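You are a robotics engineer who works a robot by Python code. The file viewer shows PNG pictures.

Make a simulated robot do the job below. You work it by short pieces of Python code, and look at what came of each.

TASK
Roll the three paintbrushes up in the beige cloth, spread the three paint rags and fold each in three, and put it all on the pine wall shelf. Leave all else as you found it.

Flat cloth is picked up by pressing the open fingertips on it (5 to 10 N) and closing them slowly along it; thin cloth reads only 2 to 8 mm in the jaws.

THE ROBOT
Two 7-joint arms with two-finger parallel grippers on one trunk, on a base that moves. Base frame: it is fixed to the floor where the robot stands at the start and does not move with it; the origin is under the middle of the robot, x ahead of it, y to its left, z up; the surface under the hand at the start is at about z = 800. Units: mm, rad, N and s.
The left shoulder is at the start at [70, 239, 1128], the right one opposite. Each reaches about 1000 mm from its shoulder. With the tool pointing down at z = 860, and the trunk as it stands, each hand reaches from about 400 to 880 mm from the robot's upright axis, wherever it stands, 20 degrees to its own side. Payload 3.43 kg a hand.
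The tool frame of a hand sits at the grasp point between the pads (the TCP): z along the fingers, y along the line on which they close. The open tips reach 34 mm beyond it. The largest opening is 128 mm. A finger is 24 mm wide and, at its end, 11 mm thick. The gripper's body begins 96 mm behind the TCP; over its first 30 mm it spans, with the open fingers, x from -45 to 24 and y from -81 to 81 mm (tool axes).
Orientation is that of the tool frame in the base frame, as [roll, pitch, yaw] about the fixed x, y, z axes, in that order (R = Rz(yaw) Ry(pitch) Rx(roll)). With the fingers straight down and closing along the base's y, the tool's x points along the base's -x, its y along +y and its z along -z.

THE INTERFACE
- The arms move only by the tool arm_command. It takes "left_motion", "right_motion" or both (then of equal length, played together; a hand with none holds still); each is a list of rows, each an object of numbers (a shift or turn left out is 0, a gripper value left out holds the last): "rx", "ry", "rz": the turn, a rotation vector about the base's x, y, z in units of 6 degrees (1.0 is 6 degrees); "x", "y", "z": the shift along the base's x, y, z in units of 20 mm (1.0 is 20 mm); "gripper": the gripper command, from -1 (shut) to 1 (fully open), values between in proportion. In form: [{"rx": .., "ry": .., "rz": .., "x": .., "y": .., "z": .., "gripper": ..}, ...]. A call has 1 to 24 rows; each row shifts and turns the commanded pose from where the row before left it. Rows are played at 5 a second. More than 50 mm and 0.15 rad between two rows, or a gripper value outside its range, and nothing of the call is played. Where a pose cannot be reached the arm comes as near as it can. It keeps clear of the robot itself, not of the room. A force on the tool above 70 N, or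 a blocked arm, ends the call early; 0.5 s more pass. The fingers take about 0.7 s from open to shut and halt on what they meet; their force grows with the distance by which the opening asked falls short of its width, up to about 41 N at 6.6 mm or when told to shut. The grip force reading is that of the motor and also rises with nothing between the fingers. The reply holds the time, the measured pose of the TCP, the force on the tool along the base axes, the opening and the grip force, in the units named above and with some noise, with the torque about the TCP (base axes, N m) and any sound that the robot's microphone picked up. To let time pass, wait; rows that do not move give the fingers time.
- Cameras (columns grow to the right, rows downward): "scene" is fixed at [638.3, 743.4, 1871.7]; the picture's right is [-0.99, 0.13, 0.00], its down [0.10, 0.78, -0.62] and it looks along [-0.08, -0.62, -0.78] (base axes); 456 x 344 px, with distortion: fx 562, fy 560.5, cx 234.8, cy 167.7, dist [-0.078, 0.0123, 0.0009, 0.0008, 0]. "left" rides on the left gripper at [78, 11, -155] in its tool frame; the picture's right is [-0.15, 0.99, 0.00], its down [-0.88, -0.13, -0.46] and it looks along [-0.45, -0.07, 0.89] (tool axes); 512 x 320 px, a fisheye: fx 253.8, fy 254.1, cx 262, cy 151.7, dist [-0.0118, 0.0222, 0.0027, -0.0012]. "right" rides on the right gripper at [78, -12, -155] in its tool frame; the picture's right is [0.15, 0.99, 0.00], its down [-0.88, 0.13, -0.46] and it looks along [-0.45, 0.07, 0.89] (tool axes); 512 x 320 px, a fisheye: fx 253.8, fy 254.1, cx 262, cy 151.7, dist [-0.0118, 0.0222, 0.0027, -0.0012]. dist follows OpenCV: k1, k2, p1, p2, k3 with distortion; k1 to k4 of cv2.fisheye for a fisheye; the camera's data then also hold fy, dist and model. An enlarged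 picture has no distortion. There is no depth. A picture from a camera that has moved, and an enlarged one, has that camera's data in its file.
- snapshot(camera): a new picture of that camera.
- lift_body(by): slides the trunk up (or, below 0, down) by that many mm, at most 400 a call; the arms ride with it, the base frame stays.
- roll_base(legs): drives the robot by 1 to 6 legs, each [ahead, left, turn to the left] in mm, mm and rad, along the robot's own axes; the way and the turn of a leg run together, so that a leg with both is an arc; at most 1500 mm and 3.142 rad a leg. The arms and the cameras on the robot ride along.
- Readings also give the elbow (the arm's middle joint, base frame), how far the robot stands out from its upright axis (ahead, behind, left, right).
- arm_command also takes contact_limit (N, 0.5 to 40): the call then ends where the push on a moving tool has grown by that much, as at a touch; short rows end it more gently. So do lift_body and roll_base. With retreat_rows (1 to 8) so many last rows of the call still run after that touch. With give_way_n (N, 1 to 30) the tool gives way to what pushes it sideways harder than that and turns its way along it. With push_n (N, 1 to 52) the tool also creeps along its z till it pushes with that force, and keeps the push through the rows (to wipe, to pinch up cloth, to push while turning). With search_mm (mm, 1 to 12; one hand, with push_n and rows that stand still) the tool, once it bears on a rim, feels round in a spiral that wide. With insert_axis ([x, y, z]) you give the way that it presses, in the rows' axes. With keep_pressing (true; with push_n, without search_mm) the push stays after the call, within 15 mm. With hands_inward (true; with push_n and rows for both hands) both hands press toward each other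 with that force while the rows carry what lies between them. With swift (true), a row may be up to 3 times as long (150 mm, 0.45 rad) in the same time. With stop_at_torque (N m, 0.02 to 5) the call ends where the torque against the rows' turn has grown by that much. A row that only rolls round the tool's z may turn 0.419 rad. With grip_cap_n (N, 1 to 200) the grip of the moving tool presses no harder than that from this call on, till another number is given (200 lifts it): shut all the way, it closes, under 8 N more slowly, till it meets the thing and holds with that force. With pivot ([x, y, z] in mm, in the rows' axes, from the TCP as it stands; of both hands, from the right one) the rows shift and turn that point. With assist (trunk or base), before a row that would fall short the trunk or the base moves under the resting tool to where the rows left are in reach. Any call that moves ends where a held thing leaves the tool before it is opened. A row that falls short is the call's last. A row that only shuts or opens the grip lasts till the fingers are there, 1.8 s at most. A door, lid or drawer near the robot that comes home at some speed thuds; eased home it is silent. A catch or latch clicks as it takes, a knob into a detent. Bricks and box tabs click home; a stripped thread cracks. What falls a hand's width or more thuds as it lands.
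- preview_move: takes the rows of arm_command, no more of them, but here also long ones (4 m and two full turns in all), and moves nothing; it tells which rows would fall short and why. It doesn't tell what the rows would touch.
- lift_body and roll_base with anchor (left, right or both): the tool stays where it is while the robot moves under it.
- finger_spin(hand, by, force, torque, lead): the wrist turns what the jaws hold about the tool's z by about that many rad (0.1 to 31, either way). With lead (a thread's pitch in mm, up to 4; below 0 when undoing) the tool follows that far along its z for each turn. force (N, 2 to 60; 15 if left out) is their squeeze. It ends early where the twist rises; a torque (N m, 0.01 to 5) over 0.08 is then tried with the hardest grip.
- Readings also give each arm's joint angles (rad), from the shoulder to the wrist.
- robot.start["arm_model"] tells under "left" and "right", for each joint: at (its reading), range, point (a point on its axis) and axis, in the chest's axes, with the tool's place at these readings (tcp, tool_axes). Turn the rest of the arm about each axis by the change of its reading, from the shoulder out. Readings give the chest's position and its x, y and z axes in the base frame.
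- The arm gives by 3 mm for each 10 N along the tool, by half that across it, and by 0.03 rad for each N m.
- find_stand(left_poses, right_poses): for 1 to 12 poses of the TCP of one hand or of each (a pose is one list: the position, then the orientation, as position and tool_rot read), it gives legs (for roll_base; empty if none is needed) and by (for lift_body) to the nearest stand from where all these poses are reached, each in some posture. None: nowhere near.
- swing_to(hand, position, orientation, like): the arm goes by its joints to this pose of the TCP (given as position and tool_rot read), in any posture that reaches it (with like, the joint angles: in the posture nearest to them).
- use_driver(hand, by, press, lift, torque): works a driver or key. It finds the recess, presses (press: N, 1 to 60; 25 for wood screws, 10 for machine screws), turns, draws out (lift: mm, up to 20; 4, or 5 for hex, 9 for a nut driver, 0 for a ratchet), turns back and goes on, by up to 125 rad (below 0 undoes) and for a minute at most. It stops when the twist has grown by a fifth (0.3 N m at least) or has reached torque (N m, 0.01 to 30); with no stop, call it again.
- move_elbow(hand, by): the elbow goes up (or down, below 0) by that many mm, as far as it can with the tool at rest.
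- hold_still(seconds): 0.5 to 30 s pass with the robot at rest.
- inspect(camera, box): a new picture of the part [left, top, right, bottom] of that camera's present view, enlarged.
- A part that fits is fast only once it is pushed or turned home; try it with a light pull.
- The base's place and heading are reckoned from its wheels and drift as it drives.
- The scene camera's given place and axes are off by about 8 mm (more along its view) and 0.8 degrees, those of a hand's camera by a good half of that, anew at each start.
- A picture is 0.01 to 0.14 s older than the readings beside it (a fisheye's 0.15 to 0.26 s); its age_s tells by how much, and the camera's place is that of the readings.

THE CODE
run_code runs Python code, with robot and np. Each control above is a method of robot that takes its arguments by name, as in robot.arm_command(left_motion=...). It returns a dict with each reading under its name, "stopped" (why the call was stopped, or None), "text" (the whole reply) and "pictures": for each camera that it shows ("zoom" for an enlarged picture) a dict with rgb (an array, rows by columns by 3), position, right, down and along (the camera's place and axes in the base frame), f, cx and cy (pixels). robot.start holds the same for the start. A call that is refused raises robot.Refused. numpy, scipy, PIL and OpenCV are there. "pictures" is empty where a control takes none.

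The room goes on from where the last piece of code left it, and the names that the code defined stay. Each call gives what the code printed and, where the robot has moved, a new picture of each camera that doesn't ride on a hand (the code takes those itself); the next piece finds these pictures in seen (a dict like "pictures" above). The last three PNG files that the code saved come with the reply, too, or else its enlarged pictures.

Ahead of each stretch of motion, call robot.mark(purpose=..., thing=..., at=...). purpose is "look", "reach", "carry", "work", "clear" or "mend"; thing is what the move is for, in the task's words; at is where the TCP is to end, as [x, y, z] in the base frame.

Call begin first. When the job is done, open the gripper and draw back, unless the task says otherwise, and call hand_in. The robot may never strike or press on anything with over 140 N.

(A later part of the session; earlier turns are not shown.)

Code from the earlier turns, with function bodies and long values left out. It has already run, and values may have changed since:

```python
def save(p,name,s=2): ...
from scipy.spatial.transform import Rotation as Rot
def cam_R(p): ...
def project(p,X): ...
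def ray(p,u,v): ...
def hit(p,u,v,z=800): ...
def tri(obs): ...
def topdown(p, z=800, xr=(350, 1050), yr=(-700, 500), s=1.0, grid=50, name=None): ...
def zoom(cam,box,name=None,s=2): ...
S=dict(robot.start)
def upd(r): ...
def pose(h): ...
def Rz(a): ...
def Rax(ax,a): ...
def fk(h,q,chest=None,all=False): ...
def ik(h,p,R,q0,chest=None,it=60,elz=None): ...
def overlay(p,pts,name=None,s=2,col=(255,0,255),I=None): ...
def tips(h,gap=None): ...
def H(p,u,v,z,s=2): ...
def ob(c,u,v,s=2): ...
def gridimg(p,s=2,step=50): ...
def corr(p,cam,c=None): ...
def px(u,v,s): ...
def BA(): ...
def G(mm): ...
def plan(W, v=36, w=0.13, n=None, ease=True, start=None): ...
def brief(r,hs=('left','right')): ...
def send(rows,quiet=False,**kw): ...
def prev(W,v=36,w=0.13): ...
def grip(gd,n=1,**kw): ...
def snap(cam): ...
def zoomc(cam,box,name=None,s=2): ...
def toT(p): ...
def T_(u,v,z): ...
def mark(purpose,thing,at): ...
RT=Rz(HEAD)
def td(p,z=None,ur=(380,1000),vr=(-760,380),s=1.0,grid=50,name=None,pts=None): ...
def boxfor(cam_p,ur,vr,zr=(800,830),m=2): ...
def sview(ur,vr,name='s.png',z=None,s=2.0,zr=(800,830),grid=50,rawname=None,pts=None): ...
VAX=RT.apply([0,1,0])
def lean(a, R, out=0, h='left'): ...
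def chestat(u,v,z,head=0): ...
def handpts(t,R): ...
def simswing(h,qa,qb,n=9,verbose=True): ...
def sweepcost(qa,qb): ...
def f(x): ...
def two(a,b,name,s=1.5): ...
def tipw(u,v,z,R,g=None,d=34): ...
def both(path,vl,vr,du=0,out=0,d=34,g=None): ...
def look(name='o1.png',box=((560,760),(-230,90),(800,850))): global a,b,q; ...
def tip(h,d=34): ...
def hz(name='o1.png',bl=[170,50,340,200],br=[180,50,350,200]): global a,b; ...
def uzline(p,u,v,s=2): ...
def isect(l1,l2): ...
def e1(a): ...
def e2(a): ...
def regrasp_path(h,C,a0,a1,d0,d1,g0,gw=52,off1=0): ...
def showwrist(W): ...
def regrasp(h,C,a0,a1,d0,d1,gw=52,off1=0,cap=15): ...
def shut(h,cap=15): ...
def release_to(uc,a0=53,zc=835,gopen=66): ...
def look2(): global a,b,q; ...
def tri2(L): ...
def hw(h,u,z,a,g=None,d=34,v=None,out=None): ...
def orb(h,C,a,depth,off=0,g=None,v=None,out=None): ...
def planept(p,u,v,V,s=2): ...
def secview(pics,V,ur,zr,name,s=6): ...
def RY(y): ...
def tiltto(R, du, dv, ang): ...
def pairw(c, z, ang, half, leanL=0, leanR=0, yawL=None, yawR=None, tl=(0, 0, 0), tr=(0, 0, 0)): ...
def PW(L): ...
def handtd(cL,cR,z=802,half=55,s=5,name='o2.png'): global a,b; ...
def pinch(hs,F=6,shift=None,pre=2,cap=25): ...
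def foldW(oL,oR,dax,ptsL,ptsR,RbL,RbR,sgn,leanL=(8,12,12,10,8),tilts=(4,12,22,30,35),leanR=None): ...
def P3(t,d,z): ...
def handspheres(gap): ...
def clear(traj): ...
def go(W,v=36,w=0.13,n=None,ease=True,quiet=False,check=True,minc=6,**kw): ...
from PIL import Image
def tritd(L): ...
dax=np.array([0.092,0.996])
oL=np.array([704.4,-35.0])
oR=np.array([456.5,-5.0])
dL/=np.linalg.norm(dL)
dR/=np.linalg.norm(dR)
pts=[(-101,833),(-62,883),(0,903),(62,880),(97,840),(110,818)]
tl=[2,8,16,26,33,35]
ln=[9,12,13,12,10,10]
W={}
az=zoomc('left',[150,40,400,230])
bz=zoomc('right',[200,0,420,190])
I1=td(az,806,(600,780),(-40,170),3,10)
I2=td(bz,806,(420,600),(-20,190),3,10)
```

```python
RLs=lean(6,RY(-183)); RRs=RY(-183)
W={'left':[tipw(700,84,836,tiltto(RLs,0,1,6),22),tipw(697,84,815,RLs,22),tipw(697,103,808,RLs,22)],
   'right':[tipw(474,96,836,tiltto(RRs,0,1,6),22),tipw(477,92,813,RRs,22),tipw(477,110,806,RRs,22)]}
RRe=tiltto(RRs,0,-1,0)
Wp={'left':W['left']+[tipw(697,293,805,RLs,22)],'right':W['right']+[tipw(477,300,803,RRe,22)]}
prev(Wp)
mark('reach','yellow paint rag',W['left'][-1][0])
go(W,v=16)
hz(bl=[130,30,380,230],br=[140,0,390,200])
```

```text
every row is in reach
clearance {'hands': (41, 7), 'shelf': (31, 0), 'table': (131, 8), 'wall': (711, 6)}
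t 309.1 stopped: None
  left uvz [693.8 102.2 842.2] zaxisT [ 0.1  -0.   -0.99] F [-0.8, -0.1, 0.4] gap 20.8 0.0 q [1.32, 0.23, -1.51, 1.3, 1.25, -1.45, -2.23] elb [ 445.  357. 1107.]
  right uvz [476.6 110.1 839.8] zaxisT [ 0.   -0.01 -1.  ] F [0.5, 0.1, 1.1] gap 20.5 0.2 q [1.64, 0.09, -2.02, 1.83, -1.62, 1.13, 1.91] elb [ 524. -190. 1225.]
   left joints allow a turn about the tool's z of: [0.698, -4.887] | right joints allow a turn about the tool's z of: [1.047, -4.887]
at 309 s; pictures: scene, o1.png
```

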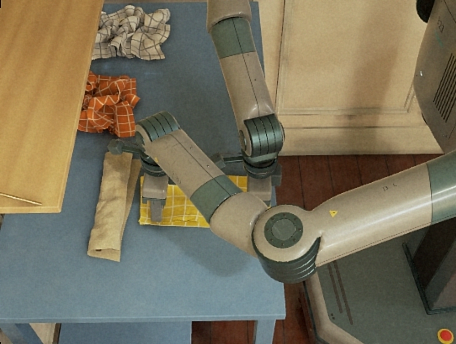

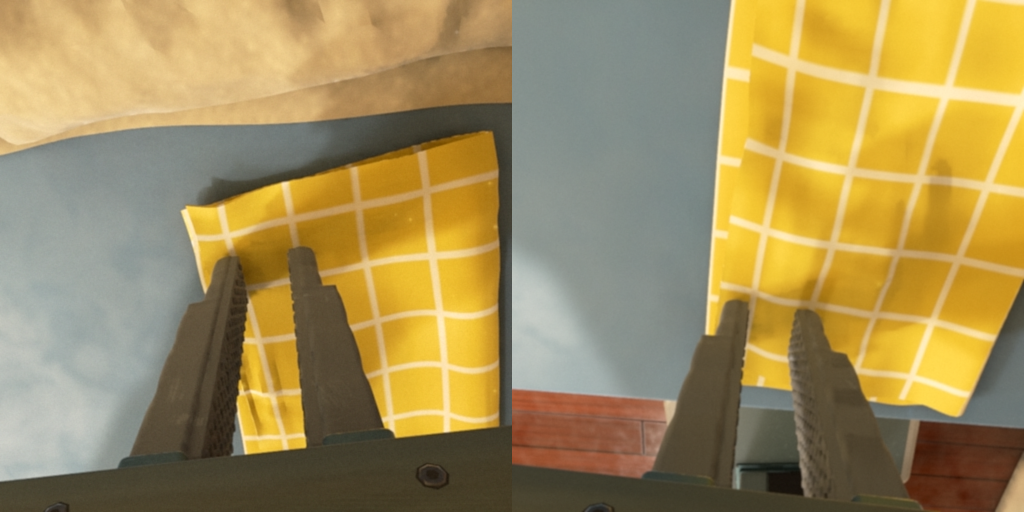

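```python
handtd((700,100),(480,110),z=805,half=60,s=4)
def slide(d,hs=('left','right'),F=3.5,step=26):
    n=int(np.ceil(max(np.linalg.norm(d[h]) for h in hs)/step))+1
    wt=np.ones(n); wt[0]=wt[-1]=.5; wt/=wt.sum()
    rows={h:[dict()]*2+[dict(zip('xyz',map(float,RT.apply([*d[h],0])*w_/20))) for w_ in wt] for h in hs}
    rows={h:[dict(x=0.0) if not r_ else r_ for r_ in rows[h]] for h in hs}
    return send(rows,push_n=F)
mark('work','yellow paint rag',T_(697,285,838))
slide({'left':np.array([-2,186.]),'right':np.array([0,180.])})
hz(bl=[130,30,400,230],br=[140,0,410,200])
```

```text
t 311.8 stopped: None
  left uvz [692.1 288.4 838.3] zaxisT [ 0.1  -0.   -0.99] F [-0.8, -1.1, 2.7] gap 20.8 0.1 q [1.3, 0.55, -1.46, 1.37, 1.28, -1.41, -2.48] elb [ 388.  481. 1109.]
  right uvz [476.  291.  836.8] zaxisT [-0.   -0.01 -1.  ] F [0.5, -0.6, 3.7] gap 20.5 0.0 q [1.54, -0.3, -1.93, 1.28, -1.5, 1.24, 1.74] elb [ 475.  -29. 1186.]
   left joints allow a turn about the tool's z of: [0.524, -4.538] | right joints allow a turn about the tool's z of: [1.222, -4.712]
at 312 s; pictures: scene, o2.png, o1.png
```

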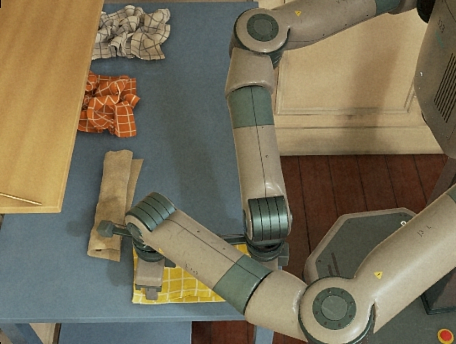

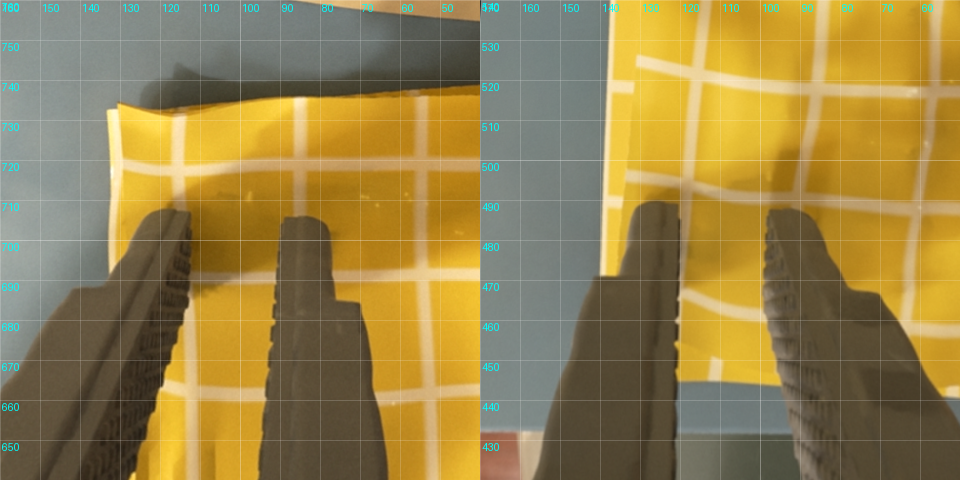

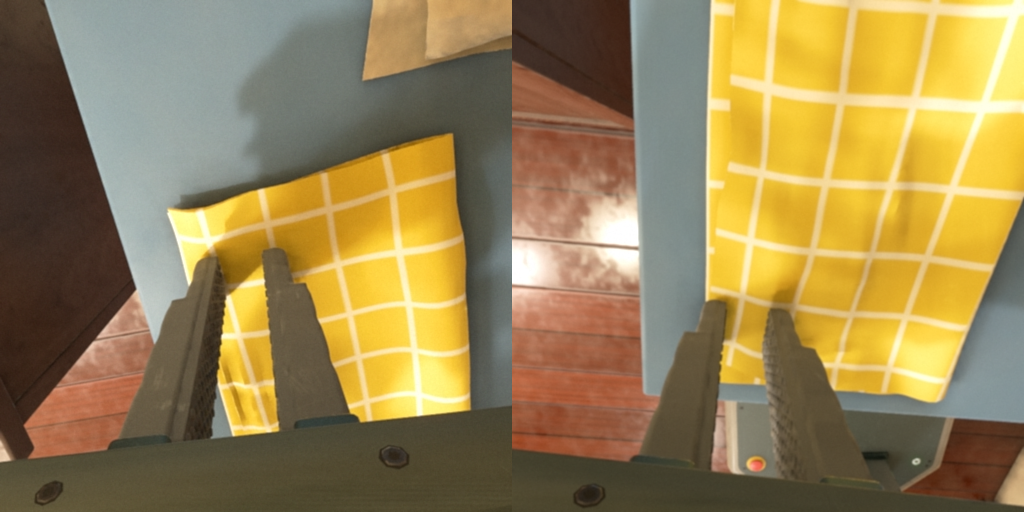

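```python
qo=zoomc('scene',[72,64,148,140],'o1.png',2)
td(qo,803,(730,940),(-400,-110),4,10,'s.png')
qw=zoomc('scene',[86,0,176,66],'o2.png',2)
```

```text
at 312 s; pictures: o1.png, s.png, o2.png
```

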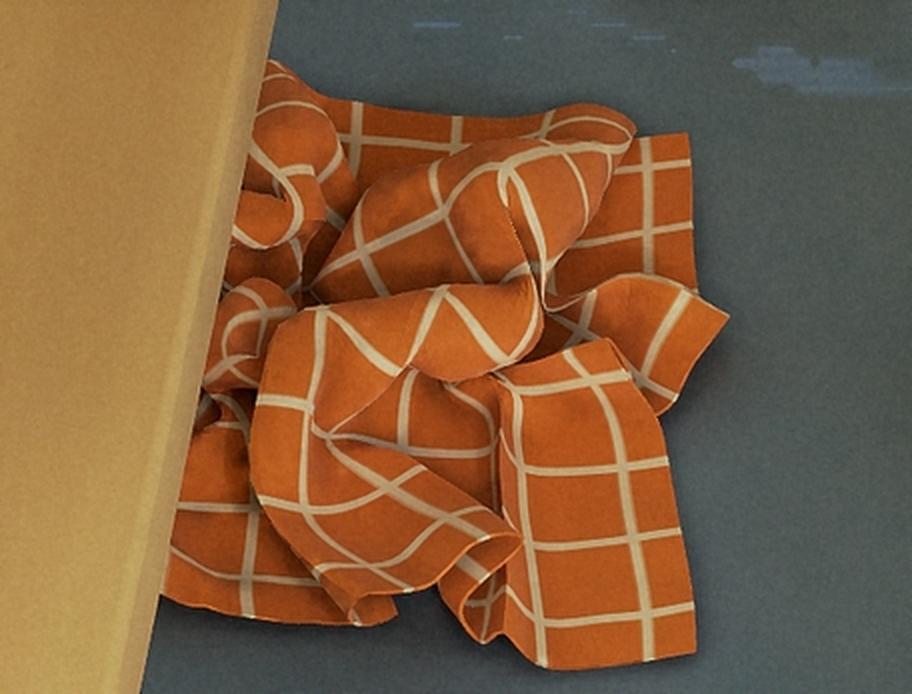

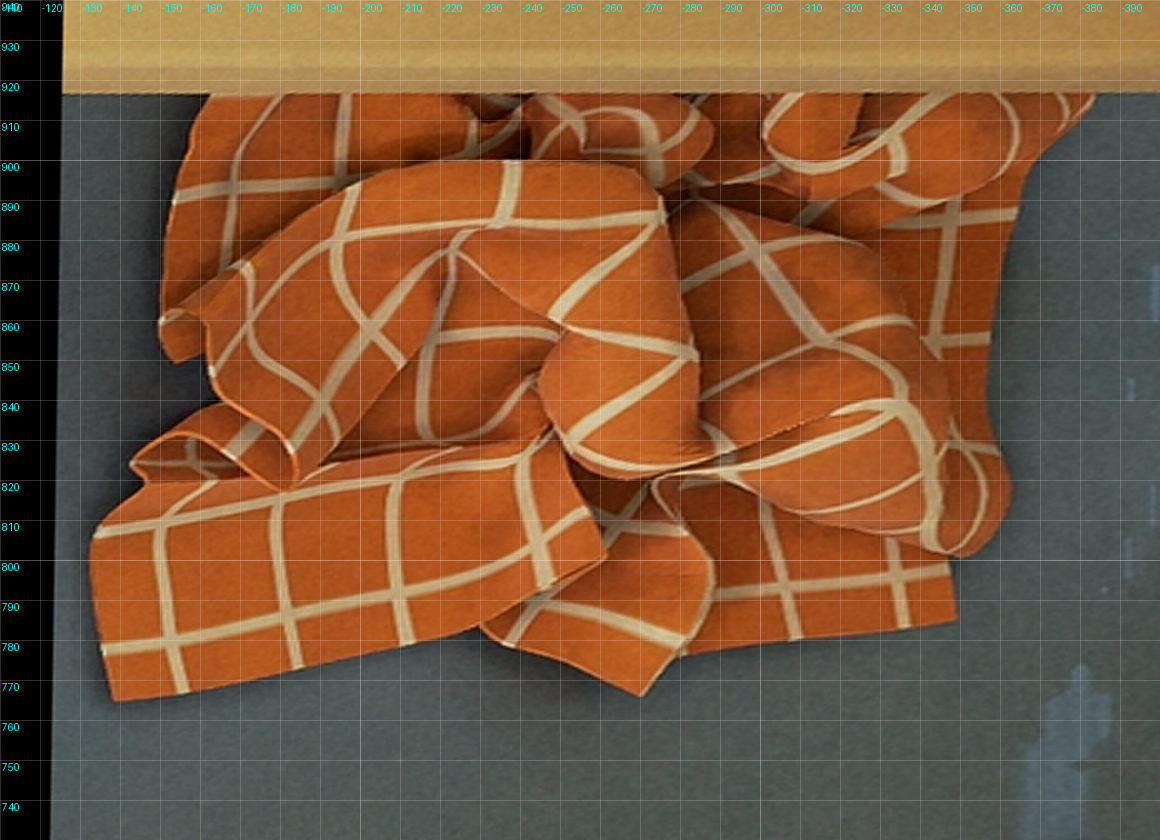

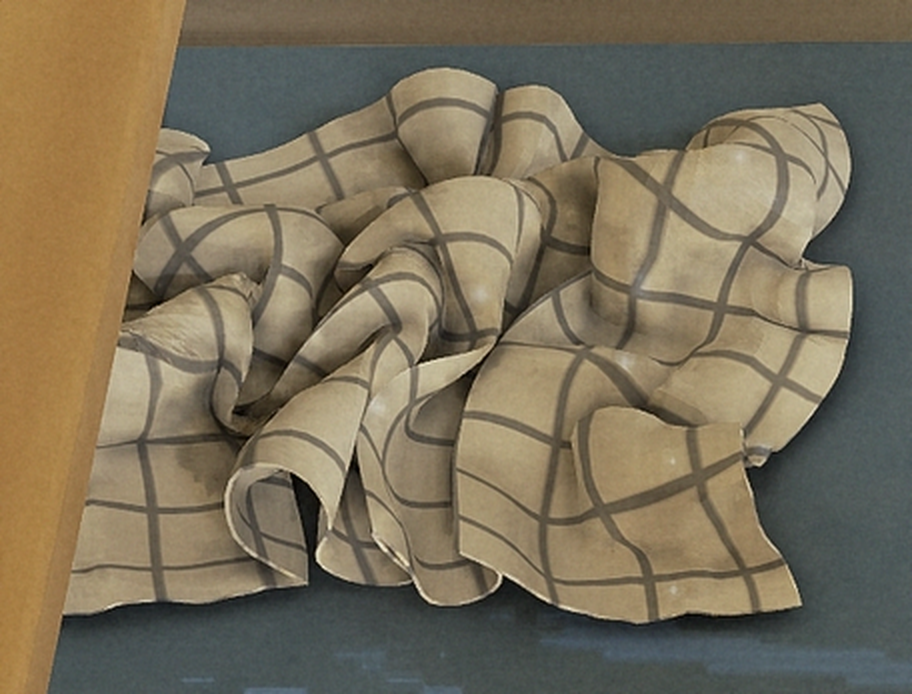

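```python
def chestat(bu,bv,hd,z=1208.5):
    Rb=RT*Rz(hd); return (T_(bu,bv,z)+Rb.apply([7,0,0]),Rb.as_matrix())
qL0=np.array(S['left_joint angles']); qR0=np.array(S['right_joint angles'])
def lim(h,u,z,R,ch,sg,q0):
    q=q0.copy(); v=0; last=None
    for v in np.arange(0,700,10)*sg+ (ch[0]@VAX):
        p=tipw(u,v,z,R)[0]; q,e,er,pts=ik(h,p,R,q,ch)
        if e>1.5 or er>0.01: break
        last=(round(v),toT(pts[3]).round(0).tolist())
    return last
for bu,bv,hd in ((0,0,6.45),(0,-35,0),(20,-50,0),(20,0,-6),(30,-20,-6),(40,-250,0),(40,-180,-6),(40,-130,-12)):
    ch=chestat(bu,bv,hd)
    print((bu,bv,hd),'Lfar',lim('left',700,802,lean(6,RY(-180)),ch,-1,qL0),'Lhigh',lim('left',700,1220,lean(20,RY(-180)),ch,-1,qL0),'Rnear',lim('right',455,802,RY(-180),ch,1,qR0))
```

```text
(0, 0, 6.45) Lfar (-139, [437.0, 100.0, 1112.0]) Lhigh (-149, [425.0, 109.0, 1355.0]) Rnear (321, [461.0, 0.0, 1180.0])
(0, -35, 0) Lfar (-225, [452.0, 28.0, 1113.0]) Lhigh (-245, [429.0, 17.0, 1356.0]) Rnear (235, [457.0, -86.0, 1181.0])
(20, -50, 0) Lfar (-260, [468.0, 7.0, 1111.0]) Lhigh (-270, [451.0, 6.0, 1357.0]) Rnear (220, [477.0, -101.0, 1180.0])
(20, 0, -6) Lfar (-261, [472.0, 8.0, 1115.0]) Lhigh (-261, [461.0, 21.0, 1358.0]) Rnear (219, [470.0, -98.0, 1188.0])
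(30, -20, -6) Lfar (-291, [479.0, -16.0, 1114.0]) Lhigh (-291, [466.0, -6.0, 1358.0]) Rnear (199, [480.0, -118.0, 1187.0])
(40, -250, 0) Lfar (-470, [490.0, -187.0, 1106.0]) Lhigh (-480, [471.0, -193.0, 1359.0]) Rnear (10, [500.0, -304.0, 1190.0])
(40, -180, -6) Lfar (-451, [494.0, -166.0, 1110.0]) Lhigh (-461, [471.0, -173.0, 1359.0]) Rnear (39, [490.0, -278.0, 1185.0])
(40, -130, -12) Lfar (-451, [490.0, -170.0, 1116.0]) Lhigh (-451, [474.0, -163.0, 1359.0]) Rnear (39, [478.0, -276.0, 1194.0])
at 312 s; pictures: none, as the robot has not moved
```

```python
def basepose():
    x,y,h=S['robot x, y, heading']; return np.array([x,y,0.]),h
def leg_to(bu,bv,hd):
    p0,h0=basepose(); p1=T_(bu,bv,0); h1=np.radians(hd-6.45); dh=h1-h0
    d=Rot.from_euler('z',-h0).apply(p1-p0)[:2]
    if abs(dh)>1e-6:
        A=np.array([[np.sin(dh),-(1-np.cos(dh))],[1-np.cos(dh),np.sin(dh)]])/dh; d=np.linalg.solve(A,d)
    return [float(d[0]),float(d[1]),float(dh)]
def before(wp,bu,bv,hd):
    # pose to hold now so that the drive ends with the hand at wp
    p0,h0=basepose(); p1=T_(bu,bv,0); Rd=Rot.from_euler('z',h0-np.radians(hd-6.45))
    return (Rd.apply(wp[0]-p1)+p0,Rd*wp[1],wp[2])
B=(25,-10,-6)
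pL=tipw(728,-148,885,lean(12,RY(-90)),27); pR=tipw(738,-340,885,lean(12,RY(-90)),27)
bL=before(pL,*B); bR=before(pR,*B)
print(toT(bL[0]),toT(bR[0]),leg_to(*B))
W={'left':[tipw(696,288,830,lean(6,RY(-183)),22),tipw(694,262,875,lean(7,RY(-170)),22),tipw(700,170,890,lean(10,RY(-125)),25),bL],
   'right':[tipw(476,289,828,RY(-183),22),tipw(478,225,875,RY(-170),22),tipw(540,10,890,lean(5,RY(-125)),25),bR]}
rows,traj=plan(W); print(clear(traj),len(rows['left'])); prev(W)
```

```text
[707.13  18.26 918.26] [ 758.48 -167.02  918.26] [27.16813556794839, -12.415528877008096, -0.21829349187329403]
{'hands': (32, 18), 'shelf': (10, 19), 'table': (128, 0), 'wall': (474, 19)} 19
every row is in reach
at 312 s; pictures: scene
```

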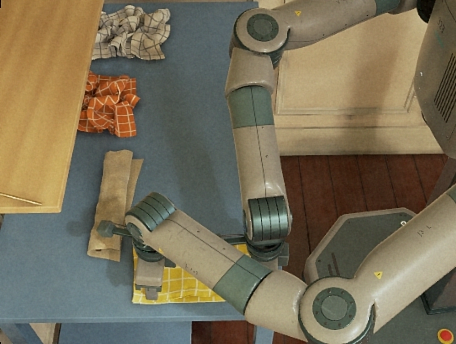

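```python
pL=tipw(718,-148,868,lean(12,RY(-90)),27); pR=tipw(722,-340,868,lean(12,RY(-90)),27)
bL=before(pL,*B); bR=before(pR,*B)
W['left'][-1]=bL; W['right'][-1]=bR
W['left'][2]=tipw(698,170,880,lean(10,RY(-125)),25); W['right'][2]=tipw(540,10,880,lean(5,RY(-125)),25)
mark('reach','orange paint rag',pL[0])
go(W,minc=15)
r=upd(robot.roll_base(legs=[leg_to(*B)])); brief(r); print(S['robot x, y, heading'],S['chest position'])
print(tip('left'),tip('right'))
a=snap('left'); b=snap('right'); two(a,b,'b.png',2)
```

```text
clearance {'hands': (33, 18), 'shelf': (27, 19), 'table': (128, 0), 'wall': (471, 19)}
t 317.0 stopped: None
  left uvz [698.   16.4 900. ] zaxisT [ 0.2   0.05 -0.98] F [-0.6, -0.2, 0.4] gap 26.8 0.2 q [1.28, 0.05, -1.31, 1.29, 1.02, -1.66, -0.32] elb [ 455.  283. 1096.]
  right uvz [ 743.7 -170.3  900.1] zaxisT [ 0.2   0.05 -0.98] F [0.2, 1.1, 0.9] gap 26.5 0.1 q [1.71, 0.64, -2.0, 1.52, -1.59, 1.08, -0.78] elb [ 480. -420. 1245.]
   left joints allow a turn about the tool's z of: [2.793, -3.84] | right joints allow a turn about the tool's z of: [3.665, -2.094]
t 318.9 stopped: None
  left uvz [ 712.8 -145.   900. ] zaxisT [ 0.2   0.   -0.98] F [-0.4, 0.4, 0.2] gap 26.8 0.2 q [1.28, 0.05, -1.31, 1.29, 1.02, -1.66, -0.32] elb [ 533.  167. 1096.]
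  right uvz [ 716.7 -337.4  900.7] zaxisT [ 0.2   0.   -0.98] F [0.3, 0.7, 0.5] gap 26.5 0.0 q [1.71, 0.64, -2.0, 1.53, -1.6, 1.08, -0.77] elb [ 407. -526. 1245.]
[20.8, -19.1, -0.211] [31.1, -18.3, 1208.7]
[ 719.71 -144.88  866.71] [ 723.58 -337.33  867.4 ]
at 319 s; pictures: scene, b.png
```

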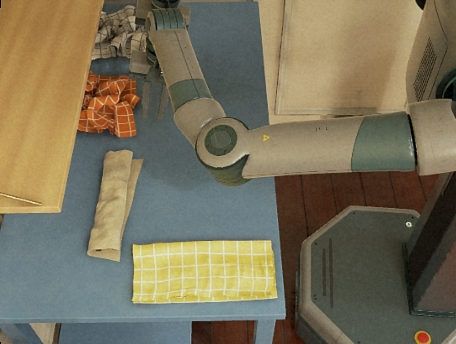

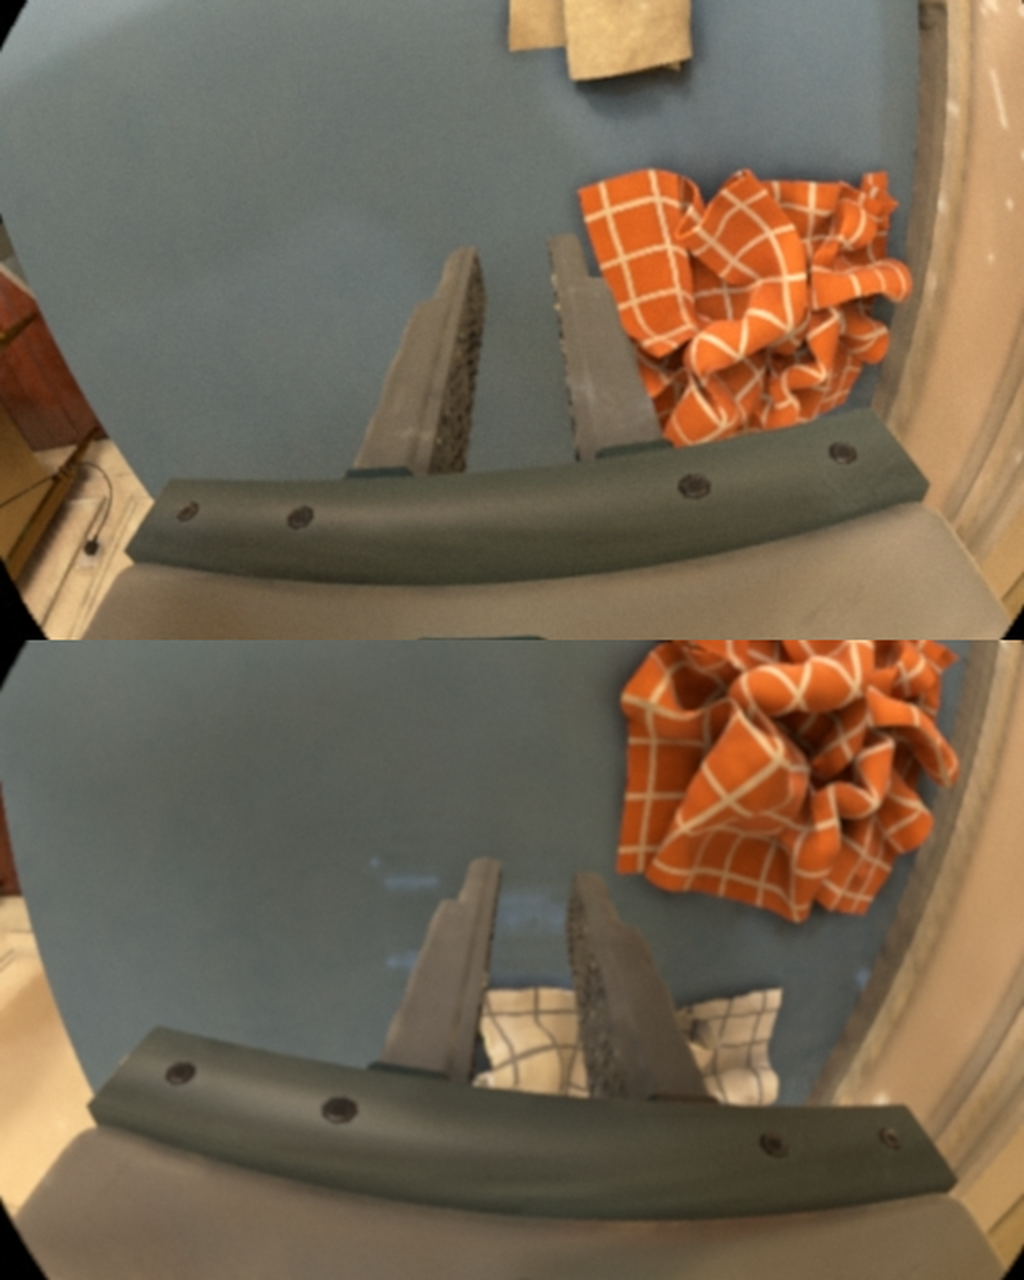

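```python
az=zoomc('left',[240,0,400,160]); bz=zoomc('right',[280,10,420,150])
I1=td(az,802,(720,860),(-200,-40),4,10); I2=td(bz,802,(740,880),(-400,-240),4,10)
Image.fromarray(np.hstack([np.array(I1),np.array(I2)])).save('o2.png')
Image.fromarray(np.hstack([az['rgb'],bz['rgb']])).save('o1.png')
q=sview((720,860),(-400,-40),'s.png',z=802,s=3.5,grid=10)
```

```text
at 319 s; pictures: o2.png, o1.png, s.png
```

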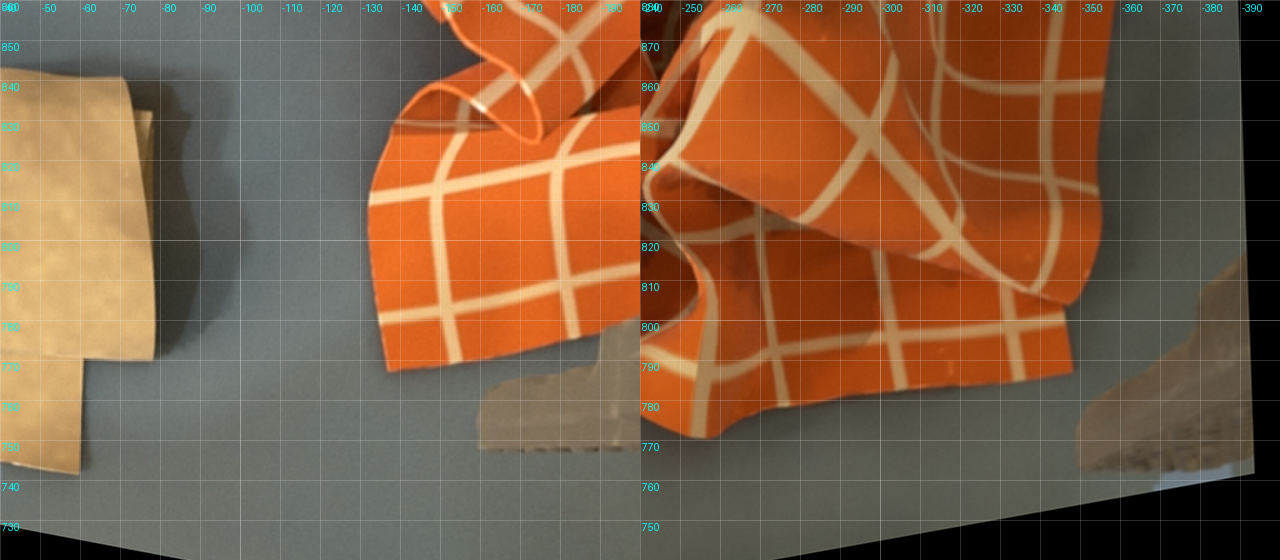

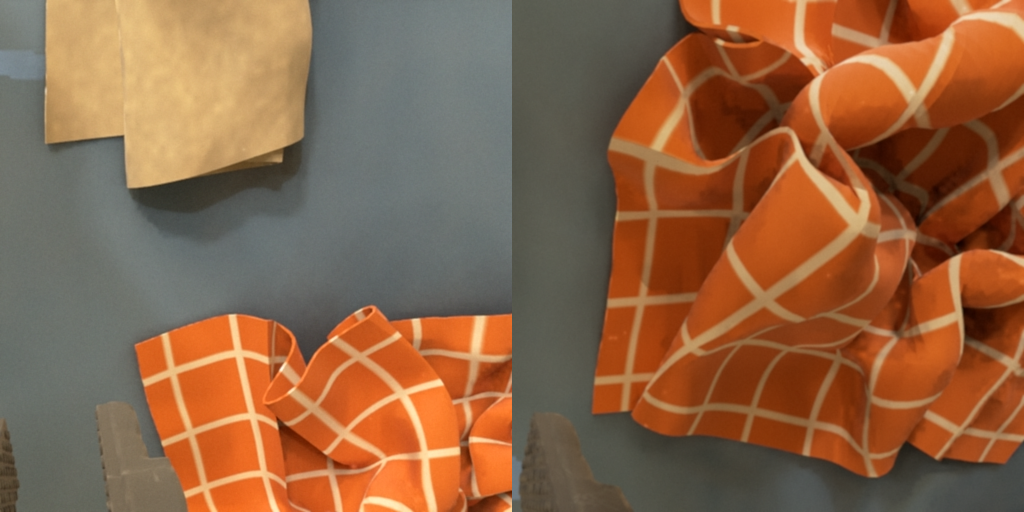

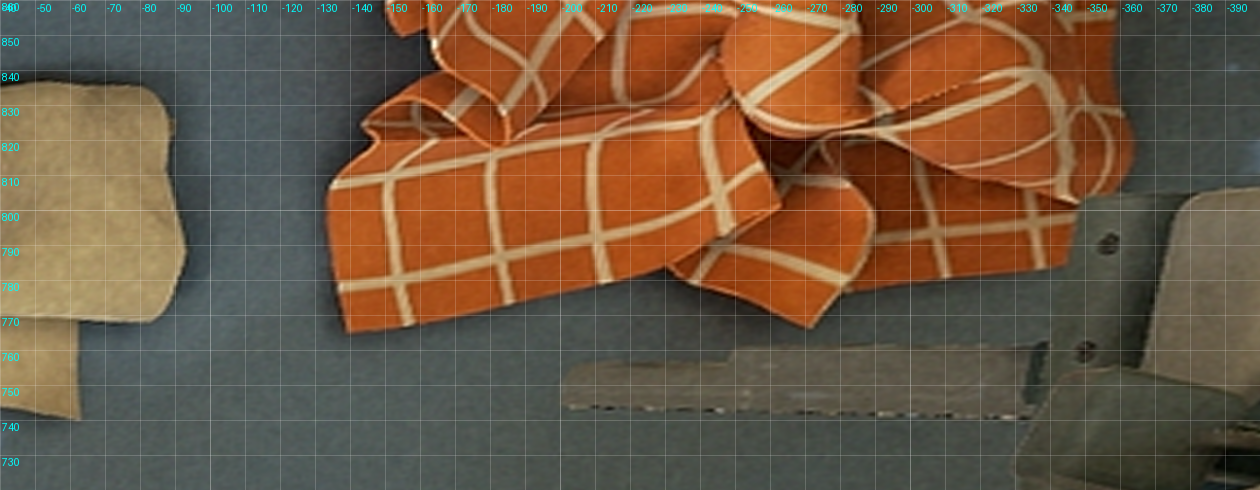

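```python
RLd=lean(12,RY(-83)); RRd=lean(18,RY(-85))
W={'left':[tipw(768,-151,835,RLd,4),tipw(785,-153,815,RLd,0),tipw(786,-153,806,RLd,0)],
   'right':[tipw(778,-334,835,RRd,4),tipw(798,-332,815,RRd,0),tipw(800,-332,807,RRd,0)]}
mark('reach','orange paint rag',W['left'][-1][0])
go(W,v=24)
hz()
```

```text
clearance {'hands': (17, 5), 'shelf': (34, 3), 'table': (107, 6), 'wall': (314, 0)}
t 320.6 stopped: None
  left uvz [ 779.3 -153.3  838.7] zaxisT [ 0.21  0.   -0.98] F [-0.9, 0.1, 0.9] gap 0.0 31.9 q [1.25, -0.07, -1.3, 0.88, 0.96, -1.47, -0.43] elb [ 519.  117. 1084.]
  right uvz [ 789.6 -331.8  839.4] zaxisT [ 0.31  0.   -0.95] F [-0.2, 0.9, 1.1] gap 0.0 32.1 q [1.57, 0.52, -1.98, 1.26, -1.67, 0.92, -0.92] elb [ 438. -484. 1194.]
   left joints allow a turn about the tool's z of: [2.618, -3.84] | right joints allow a turn about the tool's z of: [4.014, -1.92]
at 321 s; pictures: scene, o1.png
```

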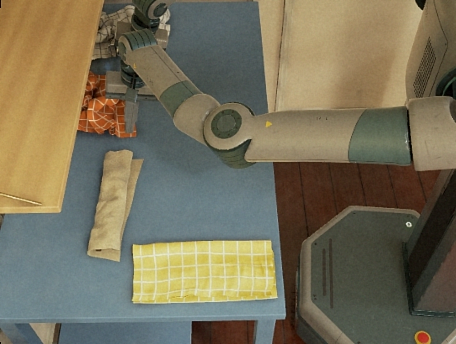

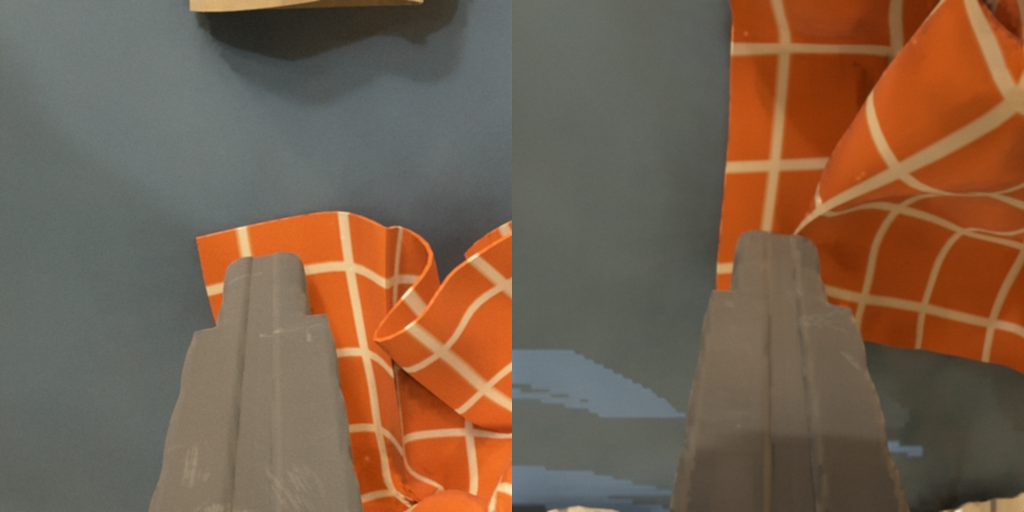

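```python
mark('work','orange paint rag',T_(745,-240,838))
slide({'left':np.array([-40,8.]),'right':np.array([-58,-6.])},F=3.5,step=18)
tl_,tr_=tip('left'),tip('right'); print(tl_,tr_)
RL1=lean(1,RY(-86)); RR1=lean(1,RY(-88))
W={'left':[tipw(tl_[0],tl_[1],814,lean(9,RY(-84)),3),tipw(tl_[0]-4,tl_[1],816,RL1,28)],
   'right':[tipw(tr_[0]-1,tr_[1],814,lean(13,RY(-86)),3),tipw(tr_[0]-5,tr_[1],816,RR1,28)]}
mark('reach','orange paint rag',W['left'][-1][0])
go(W,v=14,w=0.1)
handtd((750,-140),(750,-325),half=55,s=5)
hz()
```

```text
t 322.5 stopped: None
  left uvz [ 741.3 -144.9  837.1] zaxisT [ 0.22  0.   -0.98] F [2.2, -0.3, 10.4] gap 0.0 31.6 q [1.21, 0.01, -1.31, 1.12, 0.93, -1.54, -0.3] elb [ 520.  151. 1065.]
  right uvz [ 739.5 -336.9  834.9] zaxisT [ 0.33  0.   -0.94] F [9.5, 0.3, 10.5] gap 0.0 31.8 q [1.59, 0.63, -2.02, 1.5, -1.81, 0.9, -0.75] elb [ 412. -522. 1201.]
   left joints allow a turn about the tool's z of: [2.793, -3.84] | right joints allow a turn about the tool's z of: [3.84, -2.269]
[ 748.7  -144.92  803.92] [ 750.68 -336.76  802.78]
clearance {'hands': (30, 1), 'shelf': (27, 5), 'table': (100, 0), 'wall': (314, 0)}
t 324.0 stopped: None
  left uvz [ 743.6 -144.9  845.3] zaxisT [ 0.01 -0.   -1.  ] F [-0.2, 0.2, 0.2] gap 27.8 0.0 q [1.25, -0.07, -1.24, 0.86, 1.1, -1.6, -0.54] elb [ 520.  118. 1086.]
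  right uvz [ 740.6 -338.2  843.5] zaxisT [-0.  0. -1.] F [0.5, 0.0, 0.8] gap 27.6 0.0 q [1.57, 0.49, -1.95, 1.15, -1.42, 1.22, -1.08] elb [ 446. -471. 1195.]
   left joints allow a turn about the tool's z of: [2.443, -3.84] | right joints allow a turn about the tool's z of: [4.189, -1.92]
at 324 s; pictures: scene, o2.png, o1.png
```

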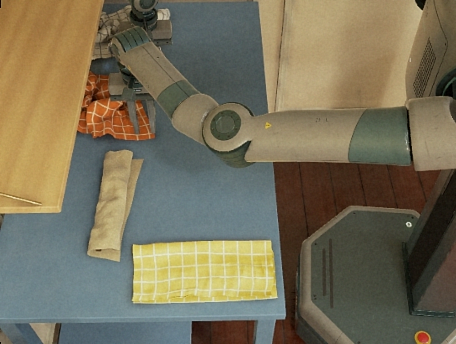

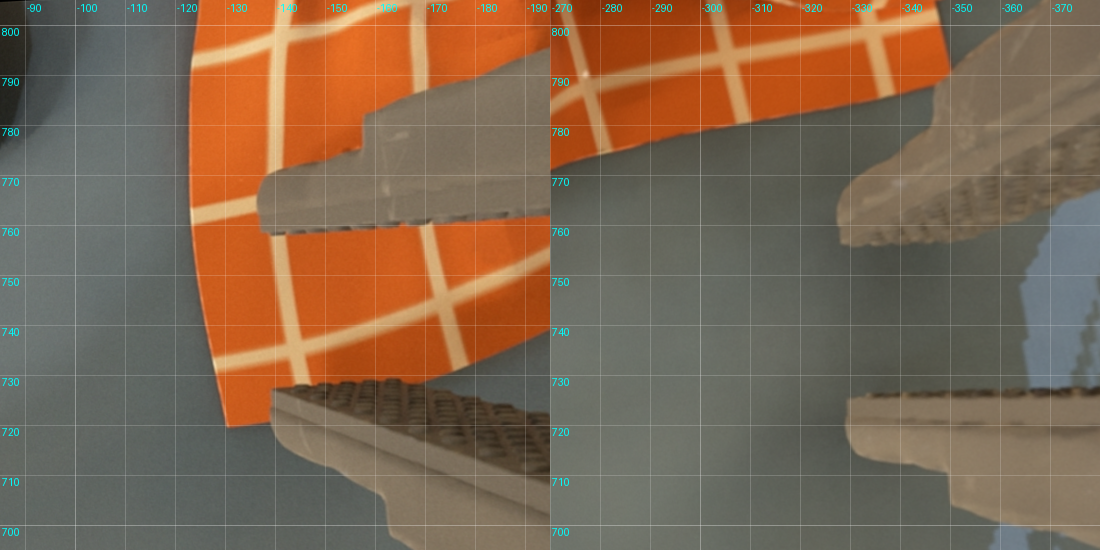

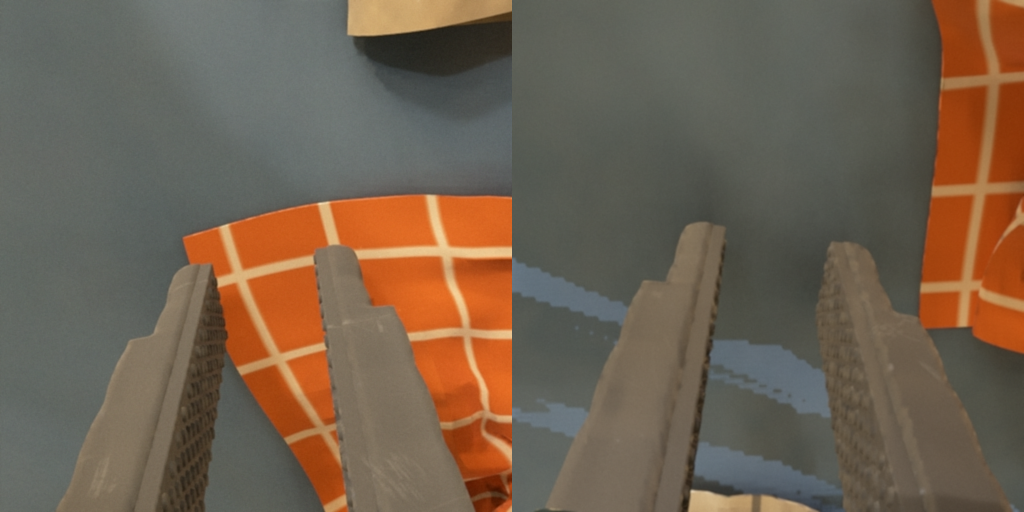

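```python
RRd=lean(18,RY(-81))
W={'right':[tipw(770,-336,824,lean(11,RY(-84)),4),tipw(799,-334,816,RRd,0),tipw(803,-334,805,RRd,0)]}
mark('mend','orange paint rag',W['right'][-1][0])
go(W,v=22)
r=send({'right':[dict(x=0.)]*3},push_n=4); print(tip('right'))
bz=zoomc('right',[180,50,350,200],'o1.png',1.5)
```

```text
clearance {'hands': (28, 4), 'shelf': (27, 0), 'table': (105, 5), 'wall': (313, 0)}
t 325.4 stopped: None
  right uvz [ 792.4 -333.3  837.2] zaxisT [ 0.31 -0.01 -0.95] F [0.4, 1.2, 1.1] gap 0.0 30.3 q [1.56, 0.52, -1.97, 1.25, -1.68, 0.94, -1.0] elb [ 439. -482. 1190.]
   right joints allow a turn about the tool's z of: [4.014, -1.92]
t 326.1 stopped: None
  right uvz [ 792.4 -333.3  836.7] zaxisT [ 0.31 -0.01 -0.95] F [0.1, 0.8, 3.2] gap 0.0 29.9 q [1.55, 0.52, -1.97, 1.24, -1.68, 0.93, -1.0] elb [ 439. -482. 1190.]
   right joints allow a turn about the tool's z of: [4.014, -1.92]
[ 802.81 -333.48  804.35]
Traceback (most recent call last):
  File "code106", line 7, in <module>
    bz=zoomc('right',[180,50,350,200],'o1.png',1.5)
  File "code8", line 63, in zoomc
    if name: save(q,name,s)
             ~~~~^^^^^^^^^^
  File "code1", line 6, in save
    im=Image.fromarray(p['rgb']); im=im.resize((im.width*s,im.height*s),Image.LANCZOS); im.save(name)
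                                     ~~~~~~~~~^^^^^^^^^^^^^^^^^^^^^^^^^^^^^^^^^^^^^^^^
TypeError: 'float' object cannot be interpreted as an integer
at 326 s; pictures: scene, 457_zoom.png
```

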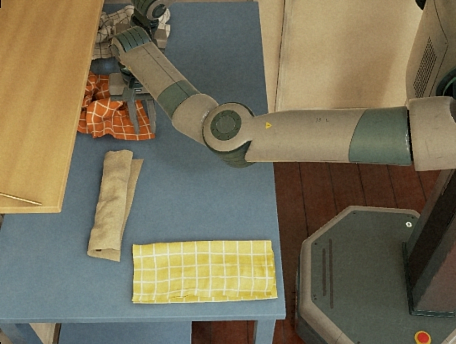

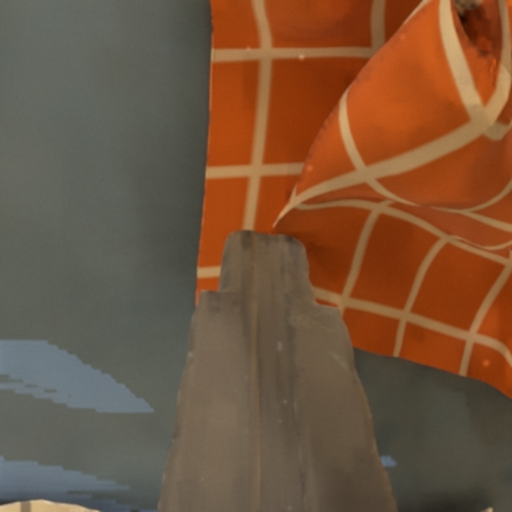

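```python
mark('work','orange paint rag',T_(738,-340,838))
slide({'right':np.array([-60,-7.])},hs=('right',),F=3,step=14)
print(tip('right'))
hz()
```

```text
t 328.2 stopped: None
  right uvz [ 737.1 -339.7  836.2] zaxisT [ 0.32 -0.   -0.95] F [3.6, 0.5, 14.2] gap 0.0 30.2 q [1.58, 0.63, -2.0, 1.5, -1.81, 0.93, -0.83] elb [ 410. -523. 1200.]
   right joints allow a turn about the tool's z of: [4.014, -2.094]
[ 747.99 -339.79  803.98]
at 328 s; pictures: scene, o1.png
```

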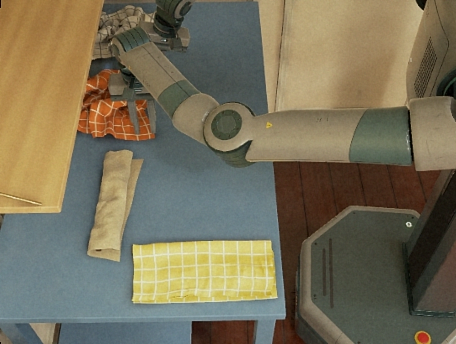

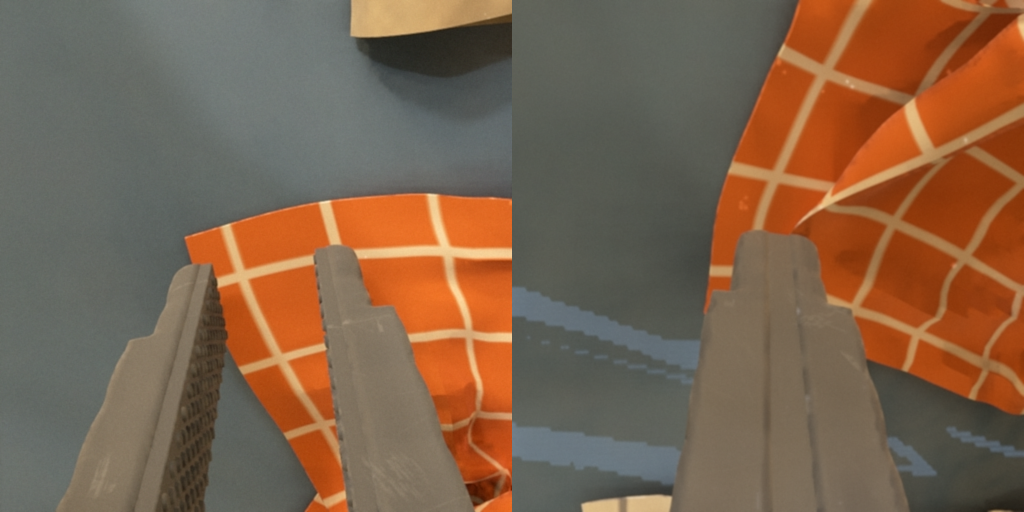

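```python
W={'right':[tipw(747,-340,818,lean(13,RY(-84)),3),tipw(738,-338,832,lean(1,RY(-88)),28)]}
mark('reach','orange paint rag',W['right'][-1][0])
go(W,v=14,w=0.1)
print(tip('right'))
handtd((750,-140),(755,-330),half=55,s=5)
hz()
q=sview((700,860),(-400,-100),'s.png',z=802,s=3.5,grid=10)
```

```text
clearance {'hands': (31, 1), 'shelf': (36, 5), 'table': (103, 0), 'wall': (312, 1)}
t 329.7 stopped: None
  right uvz [ 735.  -339.   858.7] zaxisT [ 0.  0. -1.] F [0.2, 0.2, 0.7] gap 28.1 0.1 q [1.59, 0.51, -1.94, 1.2, -1.43, 1.23, -1.04] elb [ 440. -481. 1204.]
   right joints allow a turn about the tool's z of: [4.189, -1.92]
[ 735.15 -338.97  824.7 ]
at 330 s; pictures: scene, o2.png, o1.png, s.png
```

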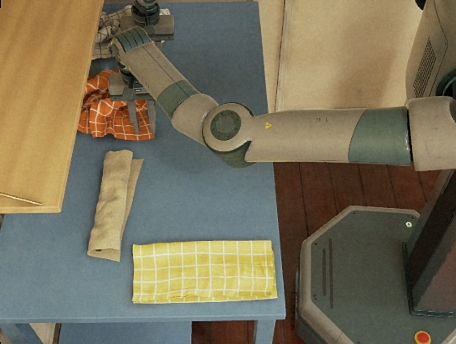

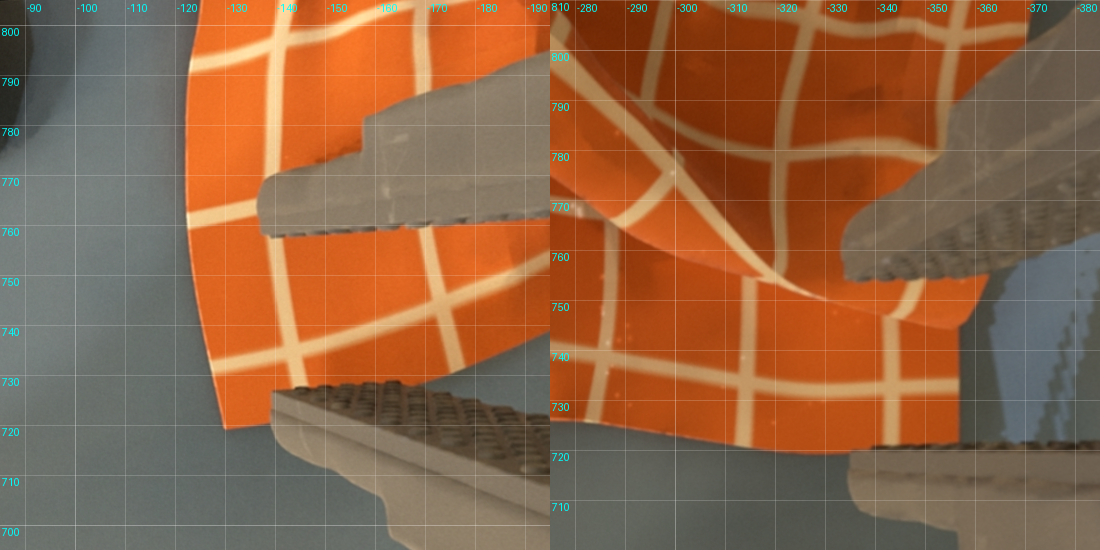

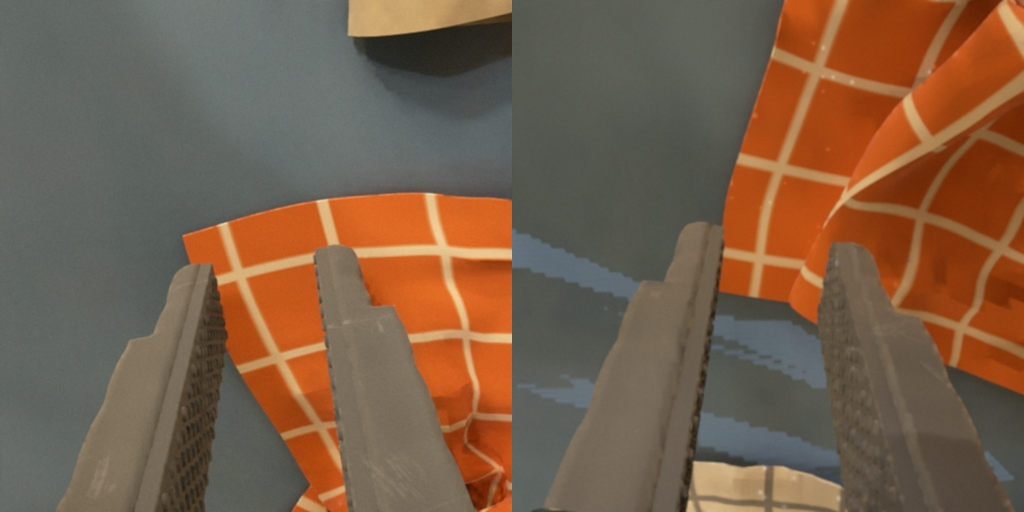

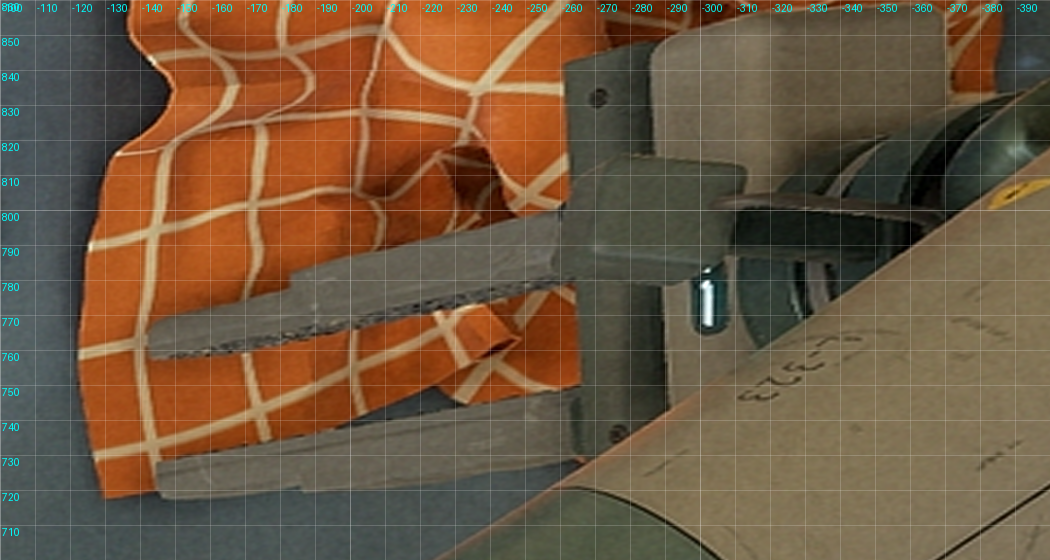

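```python
RLp=lean(1,RY(-80)); RRp=lean(1,RY(-94))
W={'left':[tipw(738,-146,812,RLp,28),tipw(735.5,-147,809,RLp,28),tipw(735,-147,804,RLp,28)],
   'right':[tipw(721,-333,818,RRp,28),tipw(720,-333,805,RRp,28),tipw(731,-333,804,RRp,28)]}
mark('reach','orange paint rag',W['right'][-1][0])
go(W,v=10)
print(tip('left'),tip('right'))
hz()
```

```text
clearance {'hands': (24, 4), 'shelf': (27, 0), 'table': (130, 5), 'wall': (313, 0)}
t 331.5 stopped: None
  left uvz [ 734.8 -147.   838.1] zaxisT [ 0.01  0.   -1.  ] F [0.1, 0.4, 1.0] gap 27.8 0.1 q [1.23, -0.06, -1.24, 0.9, 1.07, -1.61, -0.4] elb [ 519.  121. 1077.]
  right uvz [ 730.6 -333.   838.1] zaxisT [ 0.02  0.   -1.  ] F [0.7, 0.6, 0.8] gap 28.1 0.1 q [1.56, 0.51, -1.95, 1.22, -1.46, 1.19, -0.91] elb [ 440. -480. 1193.]
   left joints allow a turn about the tool's z of: [2.618, -3.84] | right joints allow a turn about the tool's z of: [4.014, -2.094]
[ 735.22 -146.91  804.1 ] [ 731.17 -333.    804.1 ]
at 331 s; pictures: scene, o1.png
```

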